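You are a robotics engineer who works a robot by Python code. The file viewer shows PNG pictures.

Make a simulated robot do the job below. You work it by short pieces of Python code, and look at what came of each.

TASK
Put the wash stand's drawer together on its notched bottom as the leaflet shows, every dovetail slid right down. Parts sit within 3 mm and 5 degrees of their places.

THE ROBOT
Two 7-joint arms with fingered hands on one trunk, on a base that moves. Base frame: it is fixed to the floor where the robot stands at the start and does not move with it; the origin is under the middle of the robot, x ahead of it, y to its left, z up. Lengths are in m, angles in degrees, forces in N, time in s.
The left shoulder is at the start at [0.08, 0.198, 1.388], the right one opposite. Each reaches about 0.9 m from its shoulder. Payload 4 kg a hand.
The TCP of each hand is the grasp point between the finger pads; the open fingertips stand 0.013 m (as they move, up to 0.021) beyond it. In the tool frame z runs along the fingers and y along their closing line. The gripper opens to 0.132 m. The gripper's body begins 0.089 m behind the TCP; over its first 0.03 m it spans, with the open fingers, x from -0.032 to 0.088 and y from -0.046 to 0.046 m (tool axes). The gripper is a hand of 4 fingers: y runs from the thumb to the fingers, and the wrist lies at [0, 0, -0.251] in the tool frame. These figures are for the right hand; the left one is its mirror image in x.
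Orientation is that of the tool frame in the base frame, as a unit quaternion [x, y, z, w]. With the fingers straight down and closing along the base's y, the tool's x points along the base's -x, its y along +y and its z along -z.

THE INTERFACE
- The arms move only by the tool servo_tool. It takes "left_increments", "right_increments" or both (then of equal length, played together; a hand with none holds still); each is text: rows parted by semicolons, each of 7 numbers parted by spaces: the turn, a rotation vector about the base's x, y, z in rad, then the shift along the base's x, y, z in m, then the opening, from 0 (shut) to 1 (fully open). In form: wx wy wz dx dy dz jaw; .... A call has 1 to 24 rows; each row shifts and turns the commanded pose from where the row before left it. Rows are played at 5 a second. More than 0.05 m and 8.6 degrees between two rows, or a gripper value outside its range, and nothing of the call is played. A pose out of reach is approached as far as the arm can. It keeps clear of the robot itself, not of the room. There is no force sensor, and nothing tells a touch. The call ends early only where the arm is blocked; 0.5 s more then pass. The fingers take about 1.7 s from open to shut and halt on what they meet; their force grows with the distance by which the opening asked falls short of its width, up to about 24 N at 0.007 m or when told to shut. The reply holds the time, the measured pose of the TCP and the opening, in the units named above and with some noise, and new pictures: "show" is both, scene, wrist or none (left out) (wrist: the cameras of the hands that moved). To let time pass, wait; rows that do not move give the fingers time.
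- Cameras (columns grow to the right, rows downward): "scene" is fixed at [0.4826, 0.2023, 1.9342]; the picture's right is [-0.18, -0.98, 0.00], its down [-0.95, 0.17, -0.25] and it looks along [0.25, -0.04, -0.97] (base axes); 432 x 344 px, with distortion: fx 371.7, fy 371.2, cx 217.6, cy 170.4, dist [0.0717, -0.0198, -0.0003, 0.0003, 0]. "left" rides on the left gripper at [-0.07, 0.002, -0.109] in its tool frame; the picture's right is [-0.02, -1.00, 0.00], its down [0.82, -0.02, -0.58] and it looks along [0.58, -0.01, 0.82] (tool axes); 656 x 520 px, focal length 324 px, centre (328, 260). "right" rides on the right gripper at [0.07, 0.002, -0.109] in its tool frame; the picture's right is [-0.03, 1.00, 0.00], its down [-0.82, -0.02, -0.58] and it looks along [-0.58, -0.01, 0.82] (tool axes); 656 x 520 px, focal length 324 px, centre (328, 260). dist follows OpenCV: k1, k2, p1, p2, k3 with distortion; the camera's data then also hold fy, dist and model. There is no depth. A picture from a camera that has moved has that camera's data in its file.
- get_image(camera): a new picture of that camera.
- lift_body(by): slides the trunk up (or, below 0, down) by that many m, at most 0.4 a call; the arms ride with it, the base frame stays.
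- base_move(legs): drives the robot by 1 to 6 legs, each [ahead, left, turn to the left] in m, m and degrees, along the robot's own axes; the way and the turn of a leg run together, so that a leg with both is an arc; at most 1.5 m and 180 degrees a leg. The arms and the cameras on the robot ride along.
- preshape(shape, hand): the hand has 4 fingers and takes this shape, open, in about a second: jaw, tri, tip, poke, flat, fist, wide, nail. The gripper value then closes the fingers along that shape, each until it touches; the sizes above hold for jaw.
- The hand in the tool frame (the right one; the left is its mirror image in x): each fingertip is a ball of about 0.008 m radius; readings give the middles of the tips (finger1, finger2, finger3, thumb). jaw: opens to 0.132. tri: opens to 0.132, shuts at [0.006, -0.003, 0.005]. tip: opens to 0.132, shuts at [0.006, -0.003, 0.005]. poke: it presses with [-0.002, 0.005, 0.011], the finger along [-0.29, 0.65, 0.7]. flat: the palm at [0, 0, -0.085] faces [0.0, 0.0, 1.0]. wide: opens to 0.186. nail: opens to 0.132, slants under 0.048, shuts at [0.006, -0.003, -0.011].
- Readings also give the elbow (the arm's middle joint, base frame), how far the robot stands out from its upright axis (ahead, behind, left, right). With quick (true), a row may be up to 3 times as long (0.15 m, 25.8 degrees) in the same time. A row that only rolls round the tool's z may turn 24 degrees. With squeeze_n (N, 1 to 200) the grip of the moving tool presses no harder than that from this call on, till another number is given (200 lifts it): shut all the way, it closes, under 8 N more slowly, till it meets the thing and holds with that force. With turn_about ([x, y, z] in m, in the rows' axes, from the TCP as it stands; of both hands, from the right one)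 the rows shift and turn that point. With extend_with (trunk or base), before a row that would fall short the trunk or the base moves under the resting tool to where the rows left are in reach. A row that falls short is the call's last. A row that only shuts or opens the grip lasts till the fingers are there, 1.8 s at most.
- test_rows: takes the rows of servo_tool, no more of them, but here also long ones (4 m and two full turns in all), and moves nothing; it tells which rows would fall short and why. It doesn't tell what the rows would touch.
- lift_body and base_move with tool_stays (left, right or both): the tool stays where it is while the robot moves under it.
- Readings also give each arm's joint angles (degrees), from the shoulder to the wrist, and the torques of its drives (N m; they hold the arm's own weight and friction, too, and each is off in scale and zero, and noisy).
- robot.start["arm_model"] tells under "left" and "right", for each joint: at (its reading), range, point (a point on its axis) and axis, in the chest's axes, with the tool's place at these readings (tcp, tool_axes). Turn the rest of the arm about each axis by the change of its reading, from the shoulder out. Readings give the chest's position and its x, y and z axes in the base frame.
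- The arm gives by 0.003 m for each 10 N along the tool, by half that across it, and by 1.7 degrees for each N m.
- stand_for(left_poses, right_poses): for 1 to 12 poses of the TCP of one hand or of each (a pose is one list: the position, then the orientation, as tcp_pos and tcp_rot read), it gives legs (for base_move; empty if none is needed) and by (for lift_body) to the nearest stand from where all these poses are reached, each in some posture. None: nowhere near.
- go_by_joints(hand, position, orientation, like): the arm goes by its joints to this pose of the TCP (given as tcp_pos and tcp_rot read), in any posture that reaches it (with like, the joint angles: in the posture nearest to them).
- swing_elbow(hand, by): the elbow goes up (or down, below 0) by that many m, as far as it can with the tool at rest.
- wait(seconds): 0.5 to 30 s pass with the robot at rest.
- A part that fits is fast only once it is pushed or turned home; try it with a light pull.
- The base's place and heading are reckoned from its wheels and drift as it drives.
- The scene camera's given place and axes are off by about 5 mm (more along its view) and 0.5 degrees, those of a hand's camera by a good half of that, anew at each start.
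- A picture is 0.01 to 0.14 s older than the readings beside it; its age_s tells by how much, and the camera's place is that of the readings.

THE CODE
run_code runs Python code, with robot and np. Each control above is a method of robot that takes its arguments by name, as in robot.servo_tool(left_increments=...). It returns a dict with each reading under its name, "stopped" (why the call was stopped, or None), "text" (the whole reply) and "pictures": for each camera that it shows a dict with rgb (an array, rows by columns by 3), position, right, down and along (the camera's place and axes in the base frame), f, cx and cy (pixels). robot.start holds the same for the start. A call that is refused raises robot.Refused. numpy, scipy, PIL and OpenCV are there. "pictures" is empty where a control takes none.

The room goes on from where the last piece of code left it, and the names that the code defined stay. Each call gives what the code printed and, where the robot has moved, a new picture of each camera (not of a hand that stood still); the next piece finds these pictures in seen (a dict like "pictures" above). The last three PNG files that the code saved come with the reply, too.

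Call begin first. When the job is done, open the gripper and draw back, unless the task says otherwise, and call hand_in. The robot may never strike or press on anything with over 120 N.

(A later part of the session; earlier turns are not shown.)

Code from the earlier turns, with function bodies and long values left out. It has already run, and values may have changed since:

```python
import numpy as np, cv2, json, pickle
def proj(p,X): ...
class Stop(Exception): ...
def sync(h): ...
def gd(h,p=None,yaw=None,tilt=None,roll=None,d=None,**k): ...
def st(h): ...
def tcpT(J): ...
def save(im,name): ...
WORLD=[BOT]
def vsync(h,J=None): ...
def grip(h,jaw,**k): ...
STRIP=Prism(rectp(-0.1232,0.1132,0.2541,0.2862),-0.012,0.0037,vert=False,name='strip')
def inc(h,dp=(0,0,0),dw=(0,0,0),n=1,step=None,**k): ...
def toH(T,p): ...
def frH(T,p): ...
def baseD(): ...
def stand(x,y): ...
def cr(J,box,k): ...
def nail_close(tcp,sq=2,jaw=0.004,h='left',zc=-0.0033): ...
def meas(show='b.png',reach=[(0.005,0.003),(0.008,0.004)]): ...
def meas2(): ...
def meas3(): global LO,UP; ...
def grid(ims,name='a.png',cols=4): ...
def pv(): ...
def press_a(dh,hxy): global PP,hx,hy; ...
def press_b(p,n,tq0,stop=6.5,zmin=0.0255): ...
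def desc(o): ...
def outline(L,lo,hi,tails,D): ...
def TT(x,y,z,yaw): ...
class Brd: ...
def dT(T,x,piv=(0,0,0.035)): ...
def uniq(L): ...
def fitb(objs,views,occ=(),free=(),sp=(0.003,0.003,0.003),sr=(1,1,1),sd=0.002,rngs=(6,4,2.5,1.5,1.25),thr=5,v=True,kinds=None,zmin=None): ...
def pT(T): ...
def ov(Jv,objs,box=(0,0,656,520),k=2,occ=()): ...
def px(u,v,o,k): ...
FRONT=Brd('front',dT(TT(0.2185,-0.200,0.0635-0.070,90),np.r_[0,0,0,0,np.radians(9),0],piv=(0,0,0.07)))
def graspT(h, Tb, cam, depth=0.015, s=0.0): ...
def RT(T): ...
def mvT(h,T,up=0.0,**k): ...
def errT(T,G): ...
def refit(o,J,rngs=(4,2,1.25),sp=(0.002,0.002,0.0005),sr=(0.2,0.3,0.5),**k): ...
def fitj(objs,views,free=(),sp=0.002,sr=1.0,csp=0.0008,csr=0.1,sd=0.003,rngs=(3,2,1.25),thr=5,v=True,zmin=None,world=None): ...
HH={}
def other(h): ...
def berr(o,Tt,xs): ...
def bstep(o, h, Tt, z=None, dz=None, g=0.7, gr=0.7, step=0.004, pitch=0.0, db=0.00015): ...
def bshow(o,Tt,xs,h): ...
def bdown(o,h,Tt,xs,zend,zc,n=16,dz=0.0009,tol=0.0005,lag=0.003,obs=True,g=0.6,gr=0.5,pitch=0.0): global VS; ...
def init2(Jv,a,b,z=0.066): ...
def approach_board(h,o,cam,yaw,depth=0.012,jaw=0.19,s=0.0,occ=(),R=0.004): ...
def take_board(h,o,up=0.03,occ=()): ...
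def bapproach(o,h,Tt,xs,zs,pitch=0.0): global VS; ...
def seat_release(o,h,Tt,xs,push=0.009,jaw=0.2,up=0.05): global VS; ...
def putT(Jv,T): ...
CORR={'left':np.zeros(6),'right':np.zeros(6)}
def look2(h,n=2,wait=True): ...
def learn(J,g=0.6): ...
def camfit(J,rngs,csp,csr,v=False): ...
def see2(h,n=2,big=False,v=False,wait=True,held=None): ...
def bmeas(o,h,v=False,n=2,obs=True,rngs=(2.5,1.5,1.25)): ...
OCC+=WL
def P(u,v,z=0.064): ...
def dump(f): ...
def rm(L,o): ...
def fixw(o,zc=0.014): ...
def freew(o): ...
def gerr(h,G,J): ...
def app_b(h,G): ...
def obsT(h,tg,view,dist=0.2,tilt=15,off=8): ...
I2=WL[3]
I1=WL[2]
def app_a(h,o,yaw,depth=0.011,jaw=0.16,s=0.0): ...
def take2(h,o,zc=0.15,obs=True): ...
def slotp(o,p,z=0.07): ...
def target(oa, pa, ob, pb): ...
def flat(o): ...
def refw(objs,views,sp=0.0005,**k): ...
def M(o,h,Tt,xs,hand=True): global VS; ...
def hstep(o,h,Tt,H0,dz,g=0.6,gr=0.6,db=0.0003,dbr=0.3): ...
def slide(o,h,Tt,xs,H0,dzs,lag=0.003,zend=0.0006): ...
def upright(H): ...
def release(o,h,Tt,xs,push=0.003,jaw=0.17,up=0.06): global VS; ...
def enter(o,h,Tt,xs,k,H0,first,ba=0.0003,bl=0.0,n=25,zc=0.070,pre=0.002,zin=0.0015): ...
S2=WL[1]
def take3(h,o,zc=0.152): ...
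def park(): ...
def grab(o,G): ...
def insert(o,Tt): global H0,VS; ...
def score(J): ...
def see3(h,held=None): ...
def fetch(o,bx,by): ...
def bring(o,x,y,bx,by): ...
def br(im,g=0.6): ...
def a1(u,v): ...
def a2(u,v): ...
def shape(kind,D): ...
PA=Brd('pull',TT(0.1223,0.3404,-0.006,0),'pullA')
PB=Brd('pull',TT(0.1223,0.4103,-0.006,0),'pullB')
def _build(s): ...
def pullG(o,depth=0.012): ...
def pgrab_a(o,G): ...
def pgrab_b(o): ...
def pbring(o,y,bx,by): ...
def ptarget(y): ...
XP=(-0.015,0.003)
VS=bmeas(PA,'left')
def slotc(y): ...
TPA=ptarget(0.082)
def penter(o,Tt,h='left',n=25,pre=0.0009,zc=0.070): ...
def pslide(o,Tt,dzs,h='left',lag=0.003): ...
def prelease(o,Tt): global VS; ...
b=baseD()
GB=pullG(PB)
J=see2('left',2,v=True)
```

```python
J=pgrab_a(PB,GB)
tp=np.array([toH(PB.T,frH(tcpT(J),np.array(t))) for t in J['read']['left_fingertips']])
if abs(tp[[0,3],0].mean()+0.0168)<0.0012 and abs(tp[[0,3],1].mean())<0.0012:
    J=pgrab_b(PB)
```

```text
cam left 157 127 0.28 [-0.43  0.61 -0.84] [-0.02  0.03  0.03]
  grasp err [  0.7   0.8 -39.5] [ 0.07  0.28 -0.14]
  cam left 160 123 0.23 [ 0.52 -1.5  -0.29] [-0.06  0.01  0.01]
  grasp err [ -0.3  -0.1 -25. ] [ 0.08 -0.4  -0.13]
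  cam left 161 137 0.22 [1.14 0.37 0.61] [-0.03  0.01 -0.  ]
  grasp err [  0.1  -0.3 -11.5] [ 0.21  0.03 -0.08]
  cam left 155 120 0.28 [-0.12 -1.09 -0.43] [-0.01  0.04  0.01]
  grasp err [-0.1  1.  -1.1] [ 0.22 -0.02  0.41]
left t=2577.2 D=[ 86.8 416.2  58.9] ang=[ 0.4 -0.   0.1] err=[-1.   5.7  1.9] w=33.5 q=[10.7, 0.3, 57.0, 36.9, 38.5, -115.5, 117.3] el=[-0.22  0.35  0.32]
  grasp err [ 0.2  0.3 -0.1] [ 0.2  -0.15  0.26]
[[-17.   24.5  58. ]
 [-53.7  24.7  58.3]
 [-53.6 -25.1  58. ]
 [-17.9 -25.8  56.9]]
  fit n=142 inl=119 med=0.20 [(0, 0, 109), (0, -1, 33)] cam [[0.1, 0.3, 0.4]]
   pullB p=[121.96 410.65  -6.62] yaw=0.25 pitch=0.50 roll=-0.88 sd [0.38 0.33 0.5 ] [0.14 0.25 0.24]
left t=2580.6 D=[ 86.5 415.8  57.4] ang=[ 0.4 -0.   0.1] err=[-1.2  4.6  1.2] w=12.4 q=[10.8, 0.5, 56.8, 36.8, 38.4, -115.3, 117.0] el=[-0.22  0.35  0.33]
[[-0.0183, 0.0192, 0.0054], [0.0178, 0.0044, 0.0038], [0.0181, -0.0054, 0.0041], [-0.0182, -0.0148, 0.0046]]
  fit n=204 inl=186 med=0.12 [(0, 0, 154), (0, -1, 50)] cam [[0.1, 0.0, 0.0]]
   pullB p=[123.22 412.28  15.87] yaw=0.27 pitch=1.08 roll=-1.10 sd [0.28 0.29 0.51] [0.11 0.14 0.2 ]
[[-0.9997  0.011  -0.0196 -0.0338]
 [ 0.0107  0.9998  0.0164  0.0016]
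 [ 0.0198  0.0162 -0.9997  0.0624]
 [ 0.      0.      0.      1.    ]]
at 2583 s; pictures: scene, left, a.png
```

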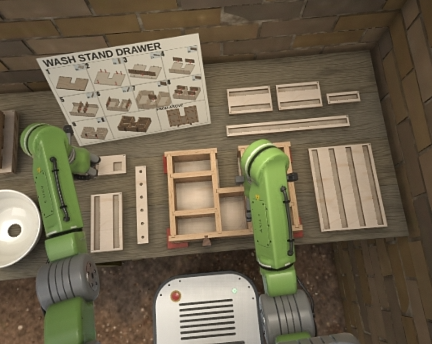

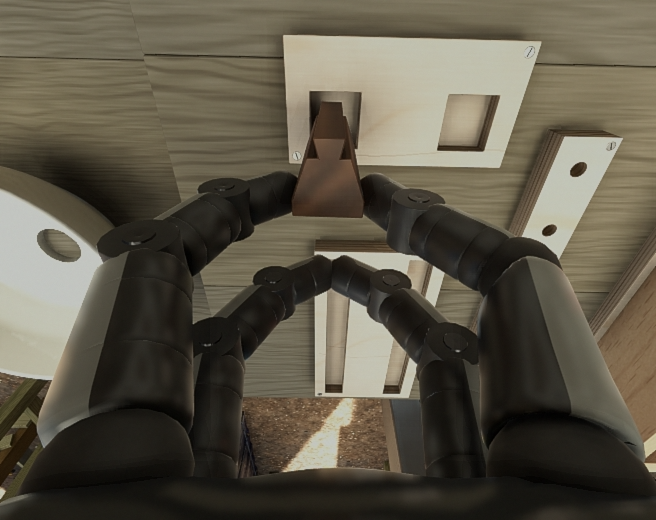

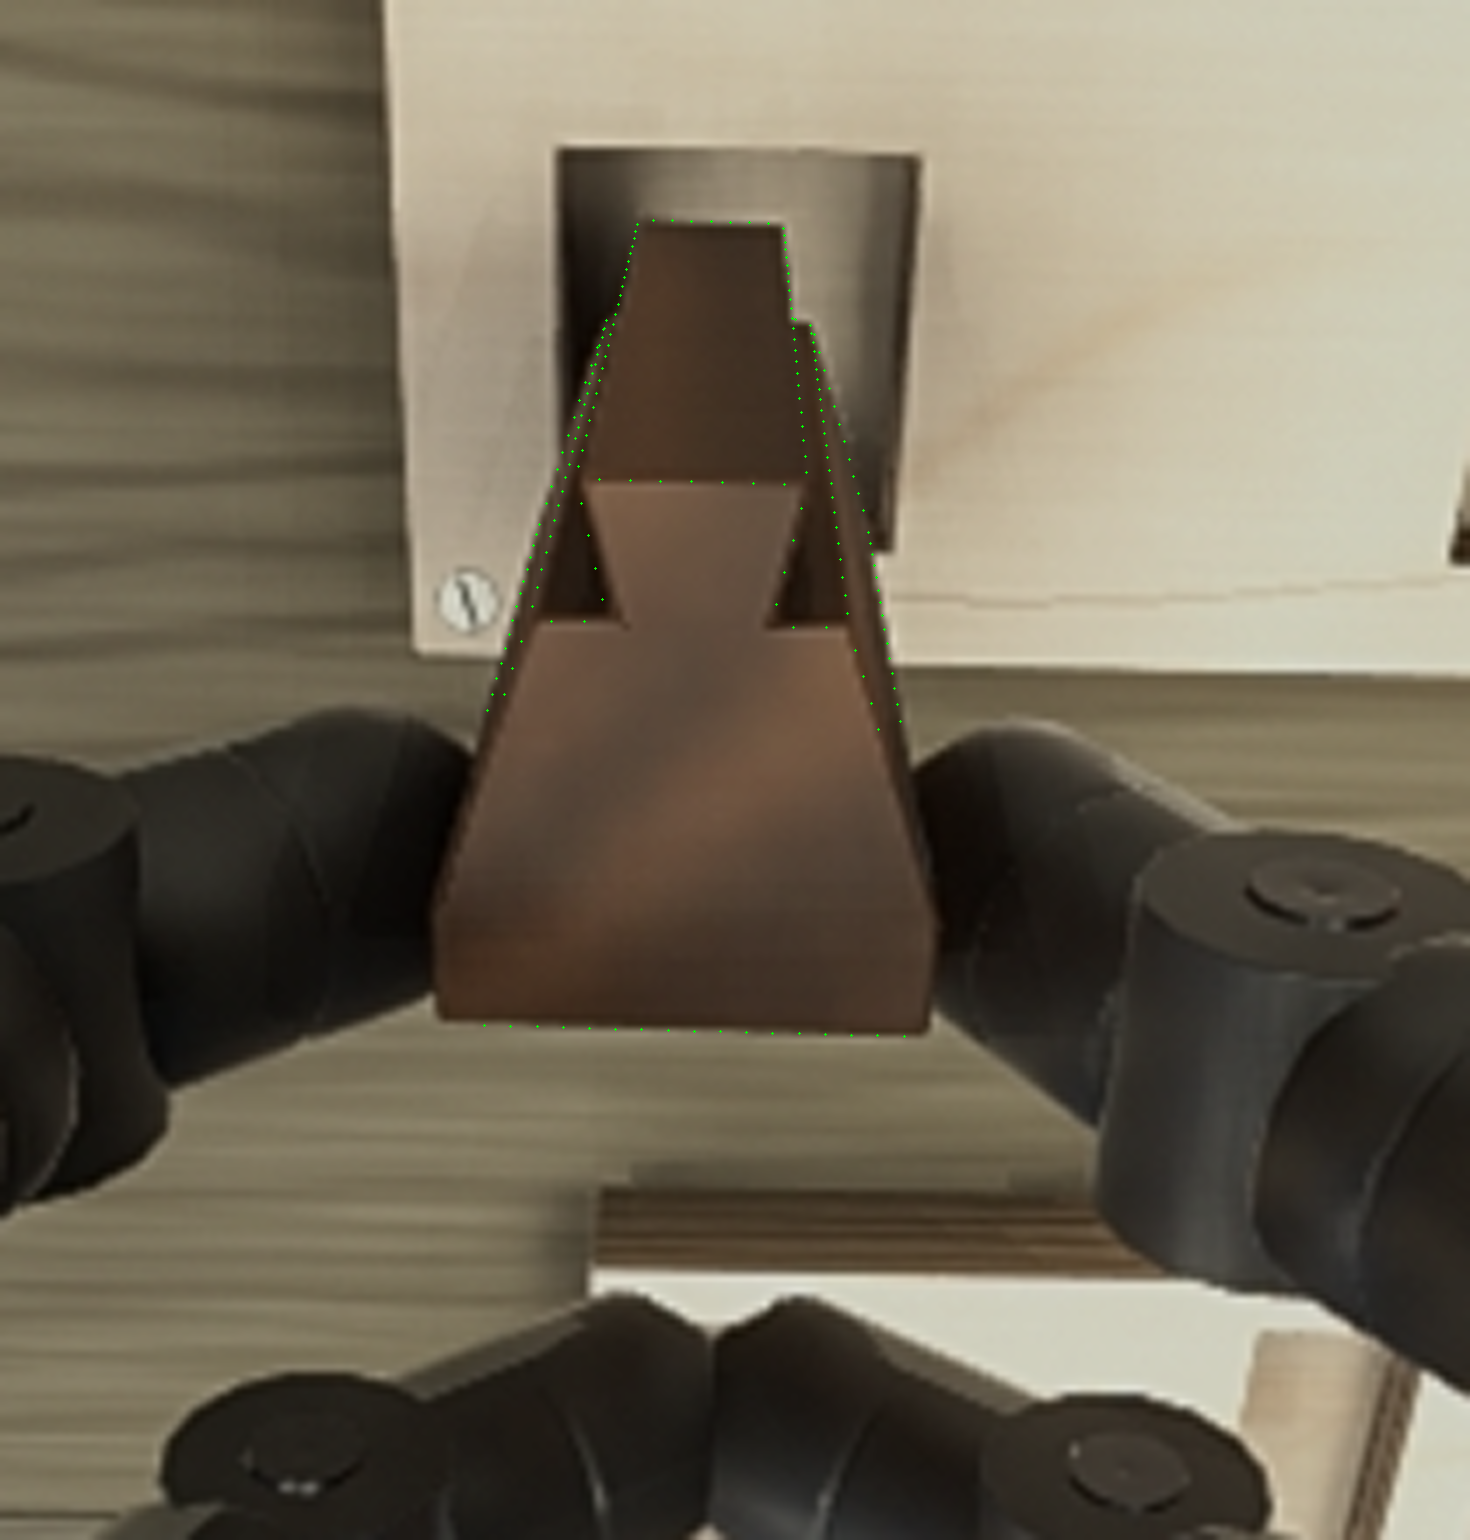

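```python
JL,JR=pbring(PB,-0.082,-0.59,-0.16)
```

```text
base at [-0.5897 -0.1622] [0.0831, 0.0268, -4.7] None
left t=2590.0 D=[-128.4   28.   151. ] ang=[ 0.3 -0.1 -0.5] err=[0. 0. 0.] w=12.4 q=[-2.6, -30.2, 90.0, 47.3, 50.8, -136.3, 142.9] el=[-0.43  0.03  0.35]
left t=2592.5 D=[-162.2  -76.2  152.1] ang=[-0.2  0.1  0.2] err=[0.8 0.8 0.1] w=12.2 q=[-18.9, -35.7, 93.2, 50.3, 52.5, -137.7, 159.8] el=[-0.45  0.02  0.35]
[-0.1598 -0.1741  0.1563]
right t=2594.9 D=[-160.2 -171.9  156. ] ang=[ 71.7 -24.    0. ] err=[-0.4  2.2 -0.3] w=131.7 q=[-15.1, -25.2, 54.7, 91.2, 150.9, 133.6, -6.7] el=[-0.46 -0.35  0.26]
   start (0, 0) 113 [-159.5  -80.5  150.8]
   start (0, 0.004) 113 [-159.5  -80.5  150.9]
   start (0, -0.004) 80 [-159.4  -85.7  148.7]
   start (0.004, 0) 236 [-153.   -80.6  151.1]
   start (-0.004, 0) 229 [-162.6  -80.6  150.8]
  cam left 241 208 0.20 [ 0.04 -0.    0.02] [ 0.    0.03 -0.  ]
   start (0, 0) 882 [-152.3 -176.1  156. ]
   start (0, 0.004) 882 [-152.3 -176.1  156. ]
   start (0, -0.004) 633 [-152.2 -184.1  157.9]
   start (0.004, 0) 879 [-152.3 -176.1  155.9]
   start (-0.004, 0) 885 [-152.3 -176.2  156. ]
  cam right 937 773 0.17 [ 0.01  0.02 -0.04] [ 0.   -0.01 -0.  ]
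  fit n=1490 inl=1234 med=0.19 [(0, 0, 155), (0, -1, 242), (1, 0, 153), (1, -1, 940)] cam [[0.0, 0.1, 0.0], [0.0, -0.0, -0.0]]
   pullB p=[-119.28  -80.     89.88] yaw=-0.89 pitch=1.55 roll=-1.09 sd [0.07 0.11 0.12] [0.1  0.09 0.18]
at 2596 s; pictures: scene, right, left, a.png, b.png
```

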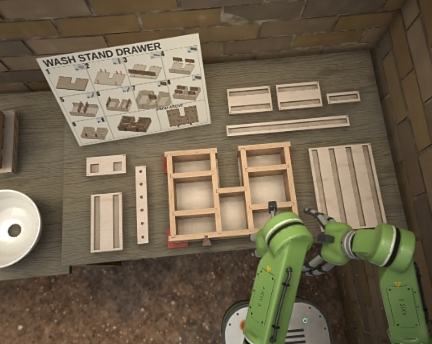

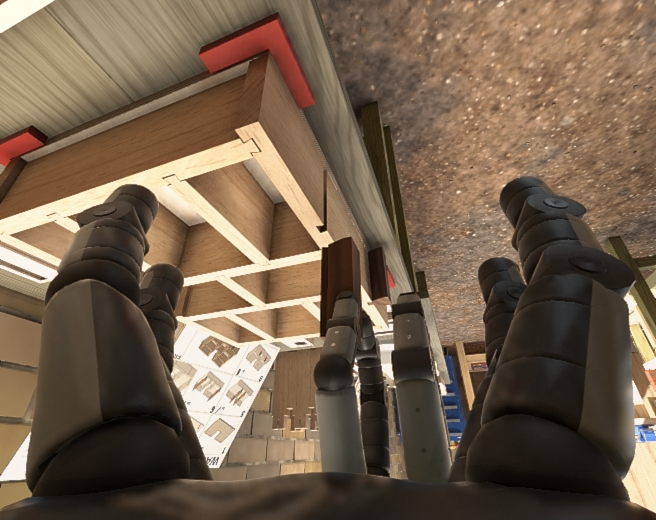

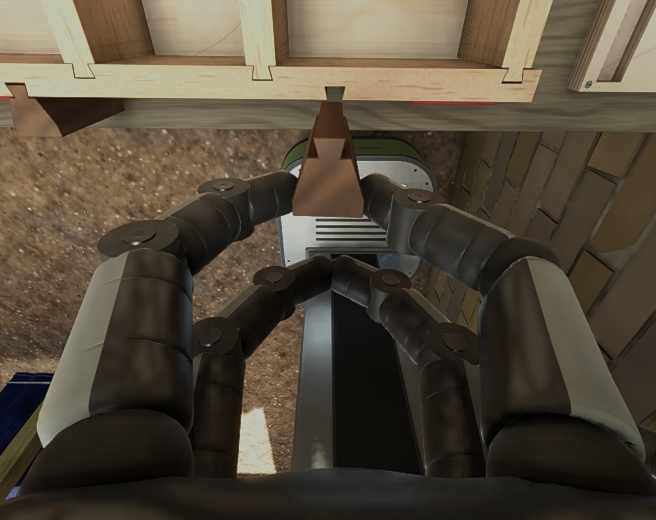

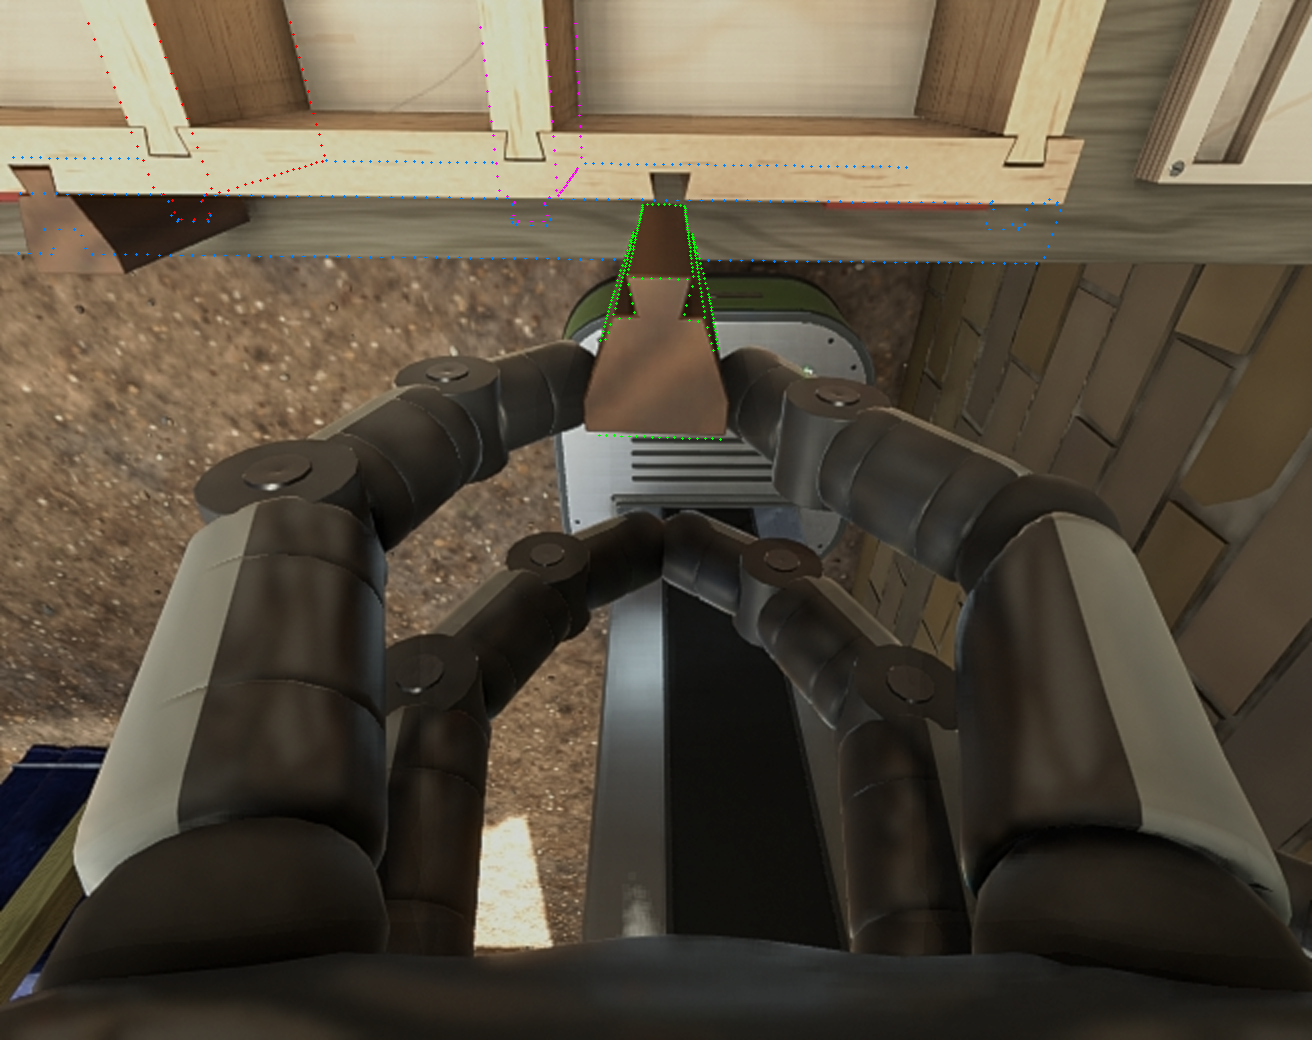

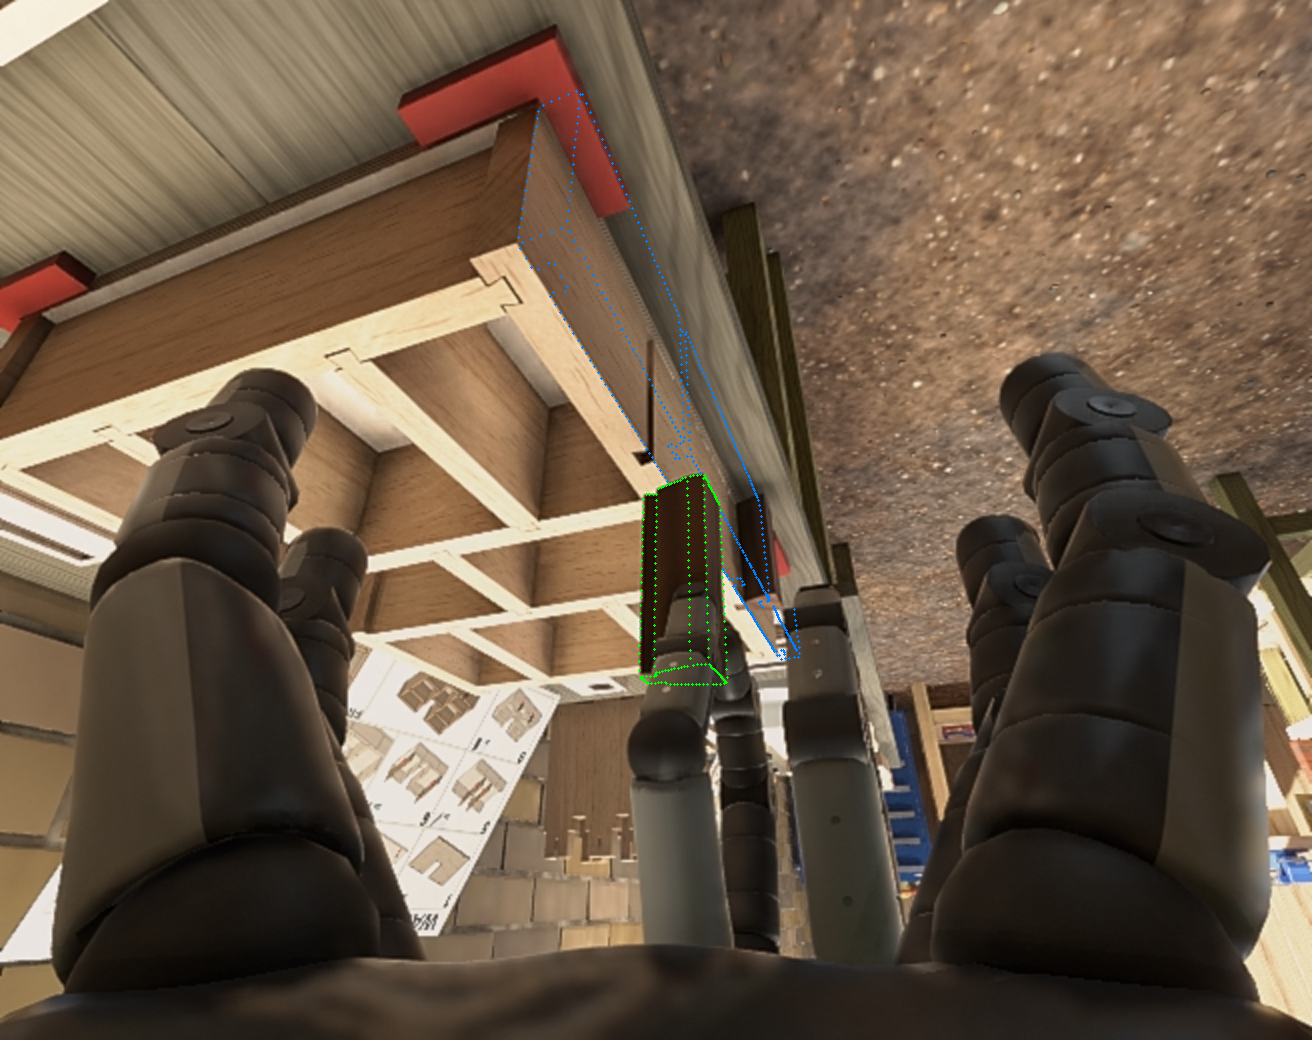

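```python
CORR['left'][0]-=0.015; CORR['right'][0]-=0.015
o=PB
JL=see3('left',o); JR=see3('right')
fitj([o],[JL,JR],rngs=(5,3,2,1.25),sp=0.002,sr=1.5)
HH['left']=np.linalg.inv(tcpT(JL))@o.T; learn(JL,1.0); learn(JR,1.0)
save(ov(JL,[o,FRONT,I1,I2],k=2),'a.png'); save(ov(JR,[o,FRONT,S2],k=2),'b.png')
```

```text
start (0, 0) 485 [-167.8  -81.   151.2]
   start (0, 0.004) 372 [-167.5  -79.7  153.4]
   start (0, -0.004) 417 [-167.4  -81.9  153.7]
   start (0.004, 0) 230 [-162.4  -80.5  150.9]
   start (-0.004, 0) 147 [-172.   -80.5  150.7]
  cam left 498 408 0.24 [-0.01 -0.04 -0.02] [ 0.02 -0.   -0.  ]
   start (0, 0) 1376 [-167.1 -176.4  156.4]
   start (0, 0.004) 1375 [-167.1 -176.4  156.4]
   start (0, -0.004) 1375 [-167.1 -176.4  156.4]
   start (0.004, 0) 1375 [-167.1 -176.4  156.4]
   start (-0.004, 0) 1376 [-167.1 -176.4  156.4]
  cam right 1395 1278 0.21 [ 0.01 -0.01  0.  ] [0. 0. 0.]
  fit n=2190 inl=1916 med=0.22 [(0, 0, 148), (0, -1, 495), (1, 0, 152), (1, -1, 1395)] cam [[-0.0, 0.1, 0.0], [0.0, -0.0, -0.0]]
   pullB p=[-134.38  -80.22   90.22] yaw=-0.72 pitch=1.74 roll=-1.01 sd [0.05 0.09 0.11] [0.09 0.09 0.17]
at 2597 s; pictures: scene, a.png, b.png
```

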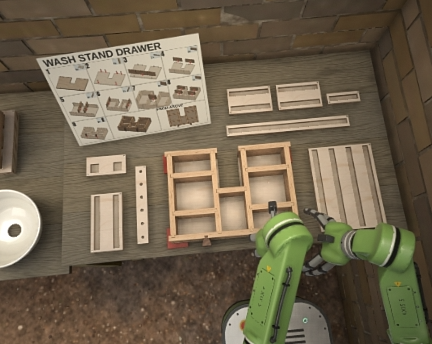

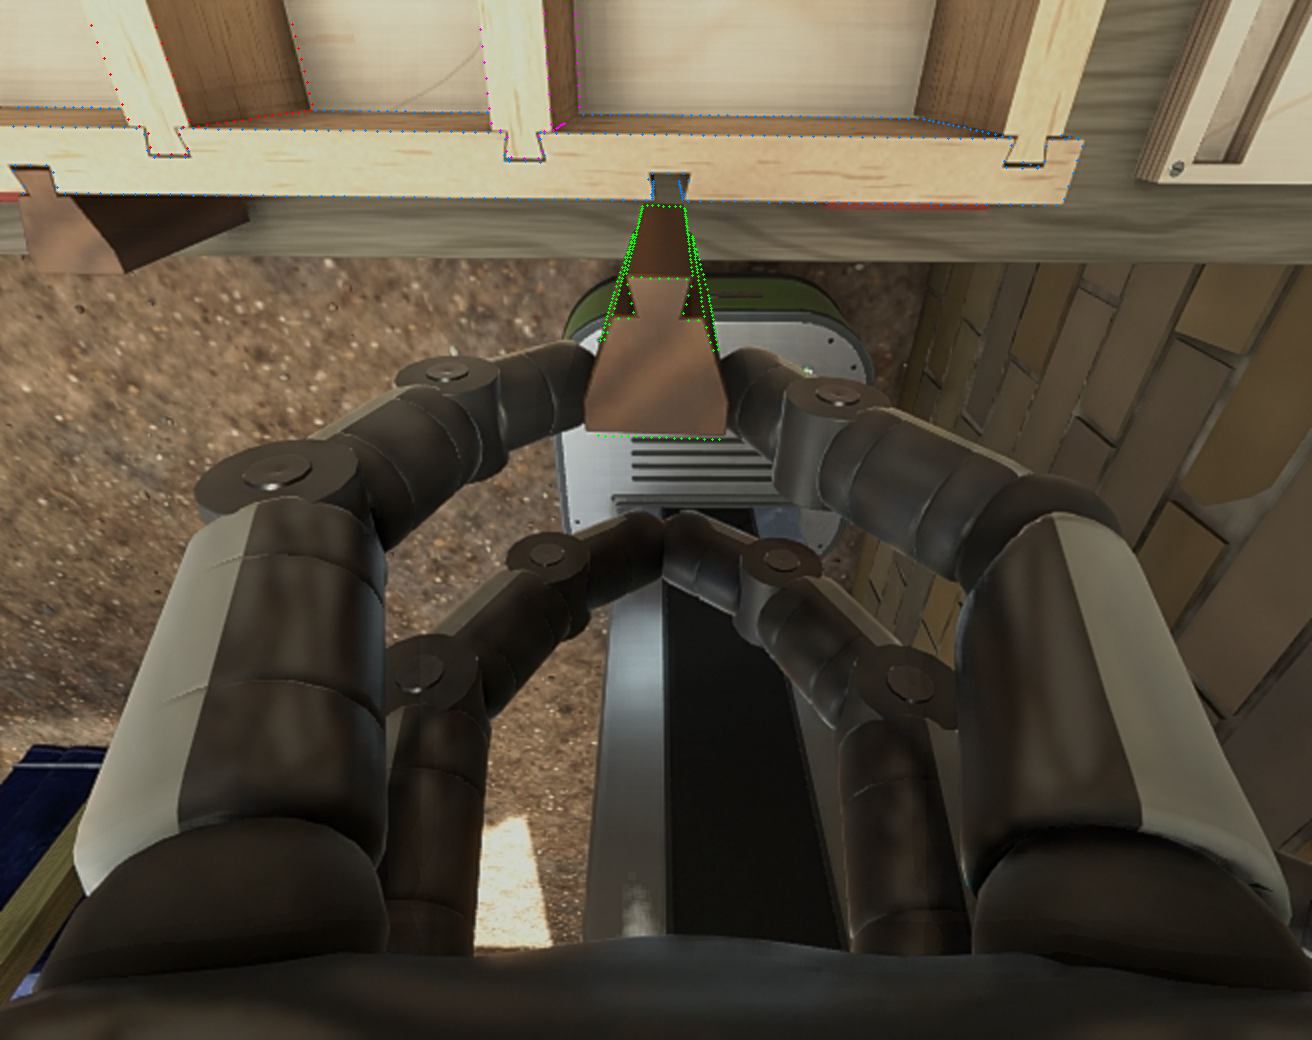

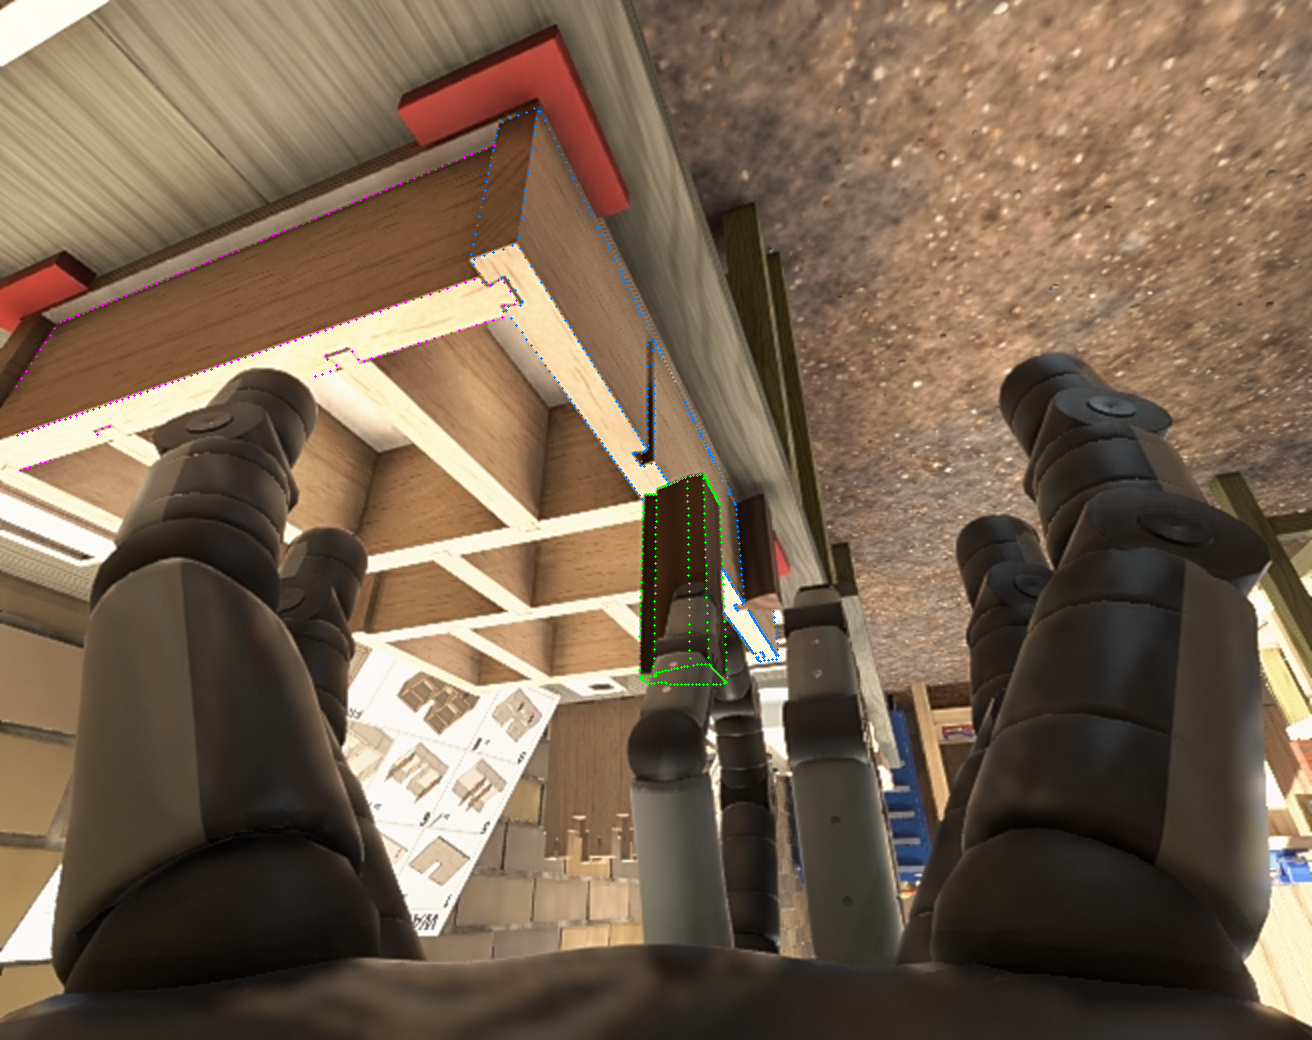

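```python
TPB=ptarget(-0.082)
VS=bmeas(PB,'left')
bapproach(PB,'left',TPB,XP,(0.083,0.078,0.075))
print(TPB)
```

```text
[[-3.62, 1.42, 90.71], [-3.63, 1.19, 90.17]] roll -1.03 [ 8.  11.2  6.7]
   [[-0.31, -0.96, 82.91], [-0.31, -0.94, 82.93]] roll 0.06 [ 7.6 11.2  6.9]
   [[-0.29, -0.92, 78.56], [-0.29, -0.94, 78.6]] roll 0.08 [ 8.1 11.2  6.9]
   [[-0.22, 0.68, 74.36], [-0.22, 0.62, 74.43]] roll 0.03 [ 8.1 10.9  6.5]
[[ 1.     -0.0009  0.     -0.1308]
 [ 0.0009  1.      0.     -0.0814]
 [ 0.      0.      1.      0.    ]
 [ 0.      0.      0.      1.    ]]
at 2601 s; pictures: scene, left
```

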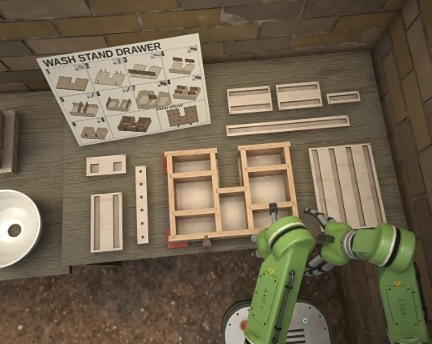

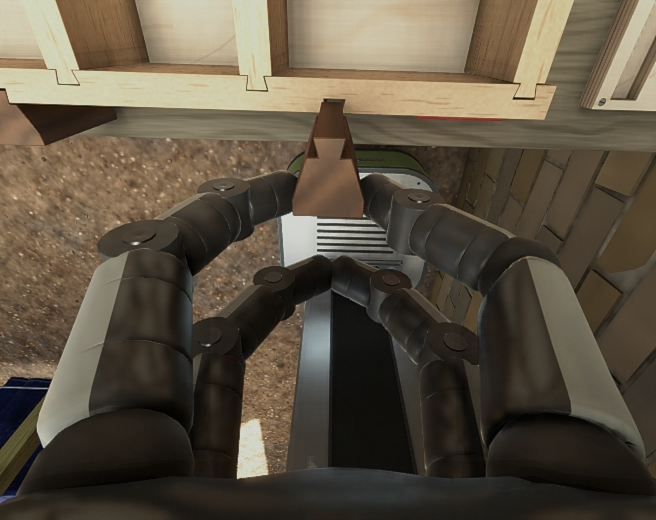

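```python
VS=bmeas(PB,'left')
print(type(VS),len(VS))
try:
    print(berr(PB,TPB,XP))
except Exception as e: print('berr',e)
save(cr(VS[0],(312,88,356,122),24),'a.png')
import inspect
dump(penter)
```

```text
<class 'list'> 2
(array([[-0.0002,  0.0007,  0.0744],
       [-0.0002,  0.0006,  0.0744]]), np.float64(0.005523860547312201))
penter: berr o, Tt XP () HH h [] .copy () ->H0 0 ->ip ((0, 0), (0, -0.0004), (0, 0.0004), (-0.0004, 0), (0.0003, 0), (-0.0004, -0.0004), (-0.0004, 0.0004)) ->pat range n () for_iter ->i E (1, 2) [] ->z z, zc 0.002 - bool(<) if_false print '  in' () E return_value E 1 None 2 [] np .array pat, ip [] () - ->e frH tcpT LAST h [] () H0 @ np .array (0.003, 0, 0) () () 2 [] ->zu z, zc 0.0005 + bool(>) if_false np .where np .abs e () 0.0002 > -0.6 e * 0 () ->d min 0.0012 max 0.0006 z, zc - 0.4 * () () ->dz z, zc 0.0016 + bool(<) if_false np .abs e () .max () 0.0005 bool(>) if_false -0.0001 ->dz jump_forward np .where np .abs e () 0.00015 > np .sign e () np .clip np .abs e () 0.00025 0.0005 () * 0 () ->d zu, z pre - bool(>) if_false -0.0006 jump_forward zu, z pre - 0.001 - bool(<) if_false 0.0004 jump_forward 0 ->dz d .any () if_true dz 0 bool(==) if_false ip 1 + len pat () % ->ip print '   next offset' pat, ip [] () jump_backward inc h, d 0 [] d 1 [] dz () M o, h Tt XP () np .degrees np .arcsin E (0, 2) [] E (1, 2) [] - 0.018 / () () ->pit abs pit () 3 bool(>) if_true jump_backward print '  pitched' pit ()
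at 2601 s; pictures: scene, a.png
```

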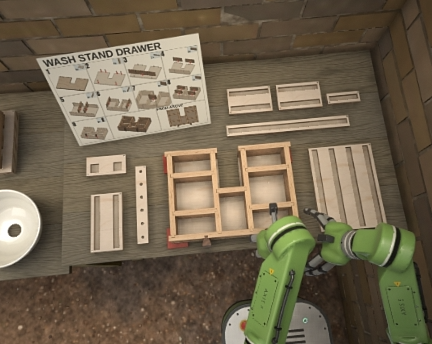

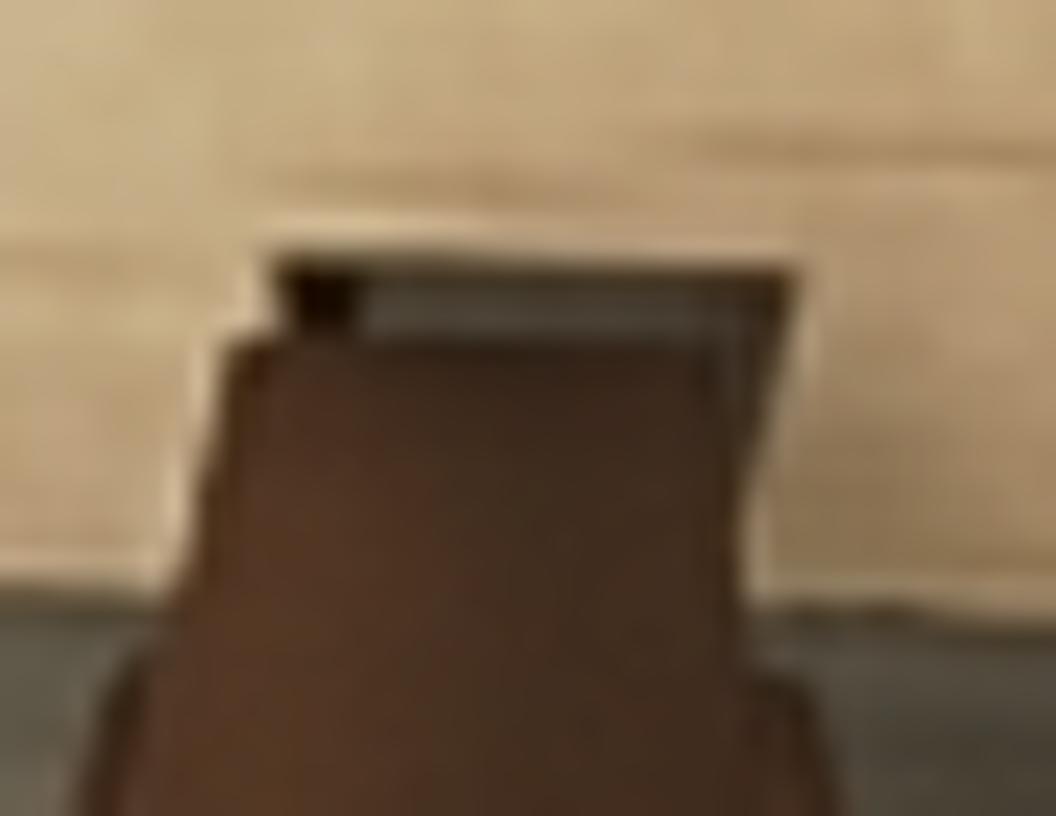

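```python
dump(slotc)
dump(proj)
print(VS[0].keys() if hasattr(VS[0],'keys') else type(VS[0]))
S=slotc(-0.082)
print(np.round(np.array(S)*1000,1))
print(proj(VS[0],np.array(S)))
print(PB.keys() if hasattr(PB,'keys') else dir(PB))
```

```text
slotc: slotp FRONT -0.1305 y () ->s FRONT .T None 3 0 [] ->u FRONT .T None 3 1 [] ->v np .array s, u 0.004 * - s, u 0.004 * + s, v 0.0064 * + u 0.0055 * + s, v 0.0064 * + u 0.0055 * - () return_value
proj: np .atleast_2d np .array X float () () ->X X np .array p 'position' [] () - camR p () @ ->c c None None 0 [] c None None 2 [] / None None 1 [] c None None 2 [] / ->y 'dist' p if_false p 'dist' [] if_none p 'dist' [] x * y, y * + ->r2 1 k1, r2 * + k2, r2 * r2 * + k3, r2 3 ** * + ->g x, g * 2 p1 * x * y * + p2, r2 2 x * x * + * + y, g * p1, r2 2 y * y * + * + 2 p2 * x * y * + np .stack p 'f' [] x * p 'cx' [] + p .get 'fy' p 'f' [] () y * p 'cy' [] + 1 () return_value
dict_keys(['position', 'right', 'down', 'along', 'f', 'cx', 'cy', 'age_s', 'rgb', 'cam', 'read', 'prior', 'cor', 'g', 'raw', 'hand', 'hm', 'rgbf'])
[[-130.5  -85.4   70. ]
 [-130.5  -77.4   70. ]
 [-124.1  -75.9   70. ]
 [-124.1  -86.9   70. ]]
[[340.378  113.0037]
 [324.1518 112.4803]
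 [321.3226  97.9931]
 [344.1438  98.7297]]
['F', 'I', 'K', 'P', 'T', 'Tg', 'Z', '__class__', '__delattr__', '__dict__', '__dir__', '__doc__', '__eq__', '__firstlineno__', '__format__', '__ge__', '__getattribute__', '__getstate__', '__gt__', '__hash__', '__init__', '__init_subclass__', '__le__', '__lt__', '__module__', '__ne__', '__new__', '__reduce__', '__reduce_ex__', '__repr__', '__setattr__', '__sizeof__', '__static_attributes__', '__str__', '__subclasshook__', '__weakref__', 'build', 'hits', 'kind', 'local', 'name', 'pr', 'pts']
at 2601 s; pictures: none, as the robot has not moved
```

```python
TPB[1,3]-=0.00055
bapproach(PB,'left',TPB,XP,(0.074,0.0735))
VS=bmeas(PB,'left')
print(berr(PB,TPB,XP))
save(cr(VS[0],(312,88,356,122),24),'a.png')
```

```text
[[-0.2, 1.2, 74.36], [-0.2, 1.13, 74.44]] roll 0.01 [ 7.7 11.1  6.7]
   [[0.77, 0.17, 74.09], [0.77, 0.11, 74.17]] roll 0.06 [ 7.4 11.1  7.1]
   [[-0.35, -0.43, 73.26], [-0.35, -0.33, 73.29]] roll 0.11 [ 8.1 11.2  6.7]
(array([[-0.0004, -0.0005,  0.0733],
       [-0.0004, -0.0004,  0.0734]]), np.float64(0.10575356186545284))
at 2604 s; pictures: scene, a.png
```

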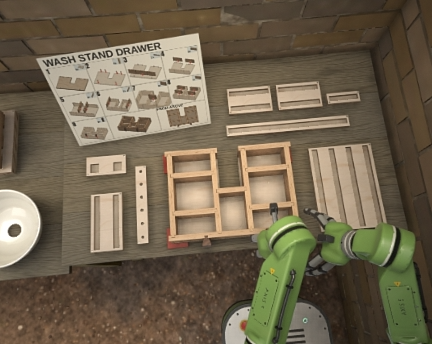

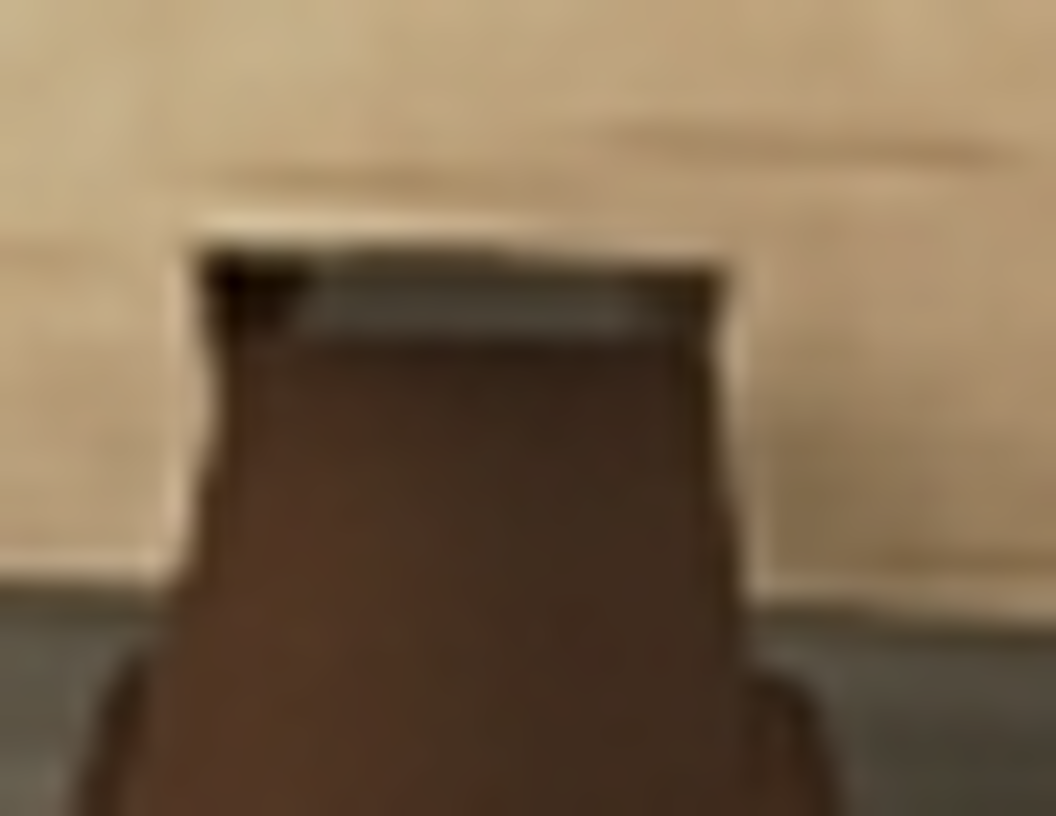

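```python
TPB[1,3]-=0.00015
E=penter(PB,TPB)
print(E)
VS=bmeas(PB,'left')
save(cr(VS[0],(300,80,368,132),14),'a.png')
```

```text
[[-0.28, -0.24, 72.0], [-0.28, -0.12, 72.05]] roll 0.04 [ 7.8 11.   7. ] hand lean(x,y) [-1.42 -0.76]
   [[0.78, 0.65, 71.36], [0.78, 0.72, 71.43]] roll 0.05 [ 7.5 10.9  7. ] hand lean(x,y) [-1.42 -0.82]
   [[-0.24, -0.08, 70.77], [-0.25, 0.03, 70.84]] roll 0.08 [ 8.2 11.2  7. ] hand lean(x,y) [-1.42 -0.85]
   [[0.12, 0.22, 70.61], [0.12, 0.31, 70.68]] roll 0.02 [ 7.8 10.9  6.7] hand lean(x,y) [-1.41 -0.8 ]
   [[0.23, -0.61, 70.02], [0.23, -0.46, 70.12]] roll 0.20 [ 7.5 11.4  6.7] hand lean(x,y) [-1.43 -0.83]
   [[-0.51, 0.1, 69.5], [-0.51, 0.2, 69.62]] roll -0.17 [ 7.6 10.9  6.6] hand lean(x,y) [-1.42 -0.78]
   [[0.46, 0.2, 68.33], [0.46, 0.28, 68.4]] roll -0.09 [ 7.8 11.   6.8] hand lean(x,y) [-1.43 -0.74]
   [[-0.33, -0.22, 67.74], [-0.33, -0.04, 67.87]] roll 0.42 [ 7.8 11.3  6.8] hand lean(x,y) [-1.42 -0.82]
  in
[[-0.0003 -0.0002  0.0677]
 [-0.0003 -0.      0.0679]]
at 2612 s; pictures: scene, left, a.png
```

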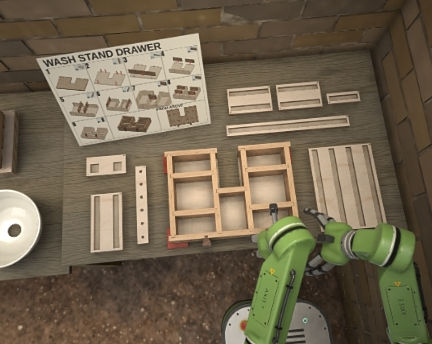

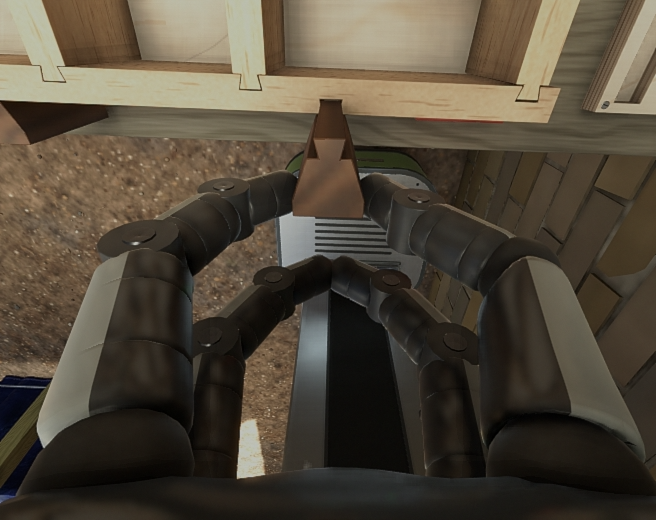

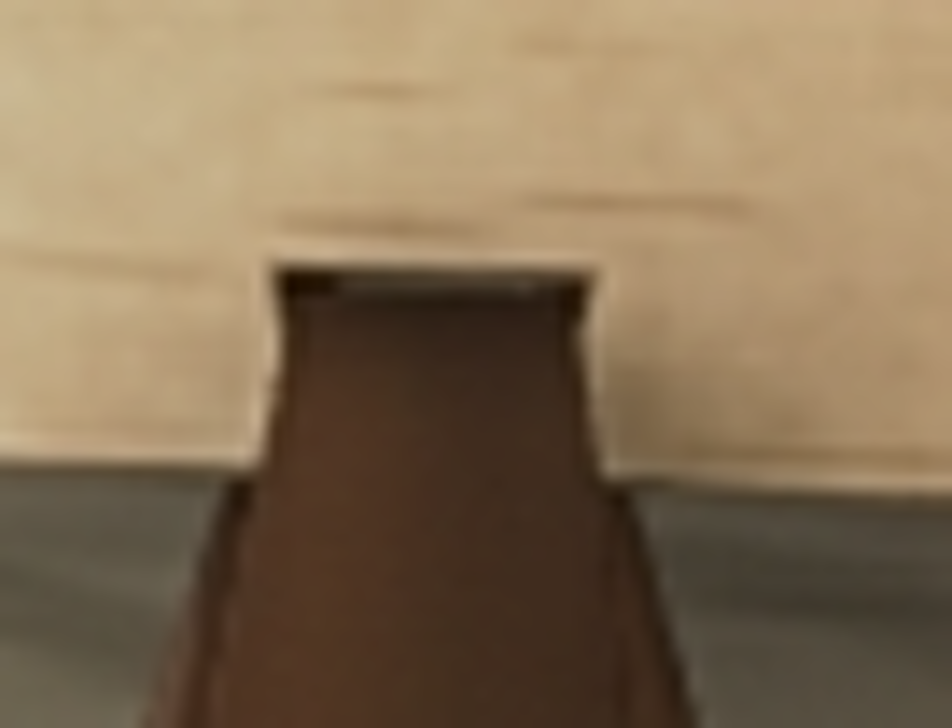

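```python
E=pslide(PB,TPB,[0.002,0.003,0.004,0.005,0.005,0.006,0.006,0.006,0.006,0.006,0.005,0.005])
print(E)
```

```text
[[0.13, 0.19, 65.83], [0.13, 0.29, 65.93]] roll -0.13 [ 7.9 11.   6.4] hand lean(x,y) [-1.43 -0.71]
      top err [-0.76 -0.5 ] p=[-130.63  -81.87   65.91] yaw=0.38 pitch=-0.32 roll=-0.13
   [[0.11, 0.07, 63.09], [0.11, 0.18, 63.2]] roll -0.39 [ 7.7 11.3  6.8] hand lean(x,y) [-1.45 -0.76]
      top err [-0.2  0.4] p=[-130.65  -81.98   63.18] yaw=0.40 pitch=-0.36 roll=-0.39
   [[0.08, 0.03, 59.02], [0.08, 0.14, 58.87]] roll -0.45 [ 7.7 10.9  6.8] hand lean(x,y) [-1.46 -0.78]
      top err [-0.26  0.56] p=[-130.68  -82.02   58.89] yaw=0.41 pitch=0.48 roll=-0.45
   [[0.01, -0.16, 53.64], [0.01, 0.0, 53.56]] roll 0.10 [ 7.6 11.1  7.1] hand lean(x,y) [-1.43 -0.71]
      top err [0.57 0.58] p=[-130.75  -82.17   53.57] yaw=0.58 pitch=0.24 roll=0.10
   [[0.06, -0.09, 48.27], [0.06, 0.1, 48.22]] roll 0.18 [ 7.7 11.   6.9] hand lean(x,y) [-1.42 -0.71]
      top err [ 0.26 -0.12] p=[-130.7   -82.08   48.22] yaw=0.67 pitch=0.18 roll=0.18
   [[0.06, 0.01, 42.25], [0.06, 0.17, 42.23]] roll 0.00 [ 7.8 10.8  6.8] hand lean(x,y) [-1.43 -0.64]
      top err [ 0.24 -0.12] p=[-130.7   -82.     42.23] yaw=0.54 pitch=0.06 roll=0.00
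   [[0.14, -0.12, 37.26], [0.14, 0.05, 37.33]] roll 0.12 [ 8.1 10.6  6.8] hand lean(x,y) [-1.44 -0.68]
      top err [0.13 0.14] p=[-130.62  -82.13   37.31] yaw=0.59 pitch=-0.22 roll=0.12
   [[-0.29, -0.15, 31.15], [-0.29, 0.03, 31.14]] roll -0.04 [ 7.6 11.2  7.1] hand lean(x,y) [-1.45 -0.58]
      top err [-0.09 -0.1 ] p=[-131.05  -82.14   31.14] yaw=0.62 pitch=0.03 roll=-0.04
   [[-0.11, -0.34, 25.38], [-0.12, 0.04, 25.47]] roll 0.02 [ 7.9 10.7  7.3] hand lean(x,y) [-1.47 -0.58]
      top err [-0.26  0.04] p=[-130.88  -82.16   25.45] yaw=1.26 pitch=-0.28 roll=0.02
   [[-0.05, -0.49, 18.98], [-0.05, -0.09, 19.1]] roll -0.20 [ 7.9 11.   7. ] hand lean(x,y) [-1.44 -0.53]
      top err [-0.41 -0.05] p=[-130.81  -82.3    19.08] yaw=1.35 pitch=-0.40 roll=-0.21
   [[-0.09, -0.58, 14.6], [-0.09, -0.1, 14.57]] roll -0.12 [ 7.4 10.7  7.3] hand lean(x,y) [-1.54 -0.49]
      top err [-0.46  0.05] p=[-130.85  -82.33   14.58] yaw=1.58 pitch=0.09 roll=-0.12
   [[0.2, 0.59, 9.68], [0.2, 0.99, 9.74]] roll 0.01 [ 8.1 10.8  7. ] hand lean(x,y) [-1.42 -0.75]
      top err [-0.01 -0.06] p=[-130.56  -81.22    9.73] yaw=1.31 pitch=-0.19 roll=0.01
[[0.0002 0.0006 0.0097]
 [0.0002 0.001  0.0097]]
at 2626 s; pictures: scene, left
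```

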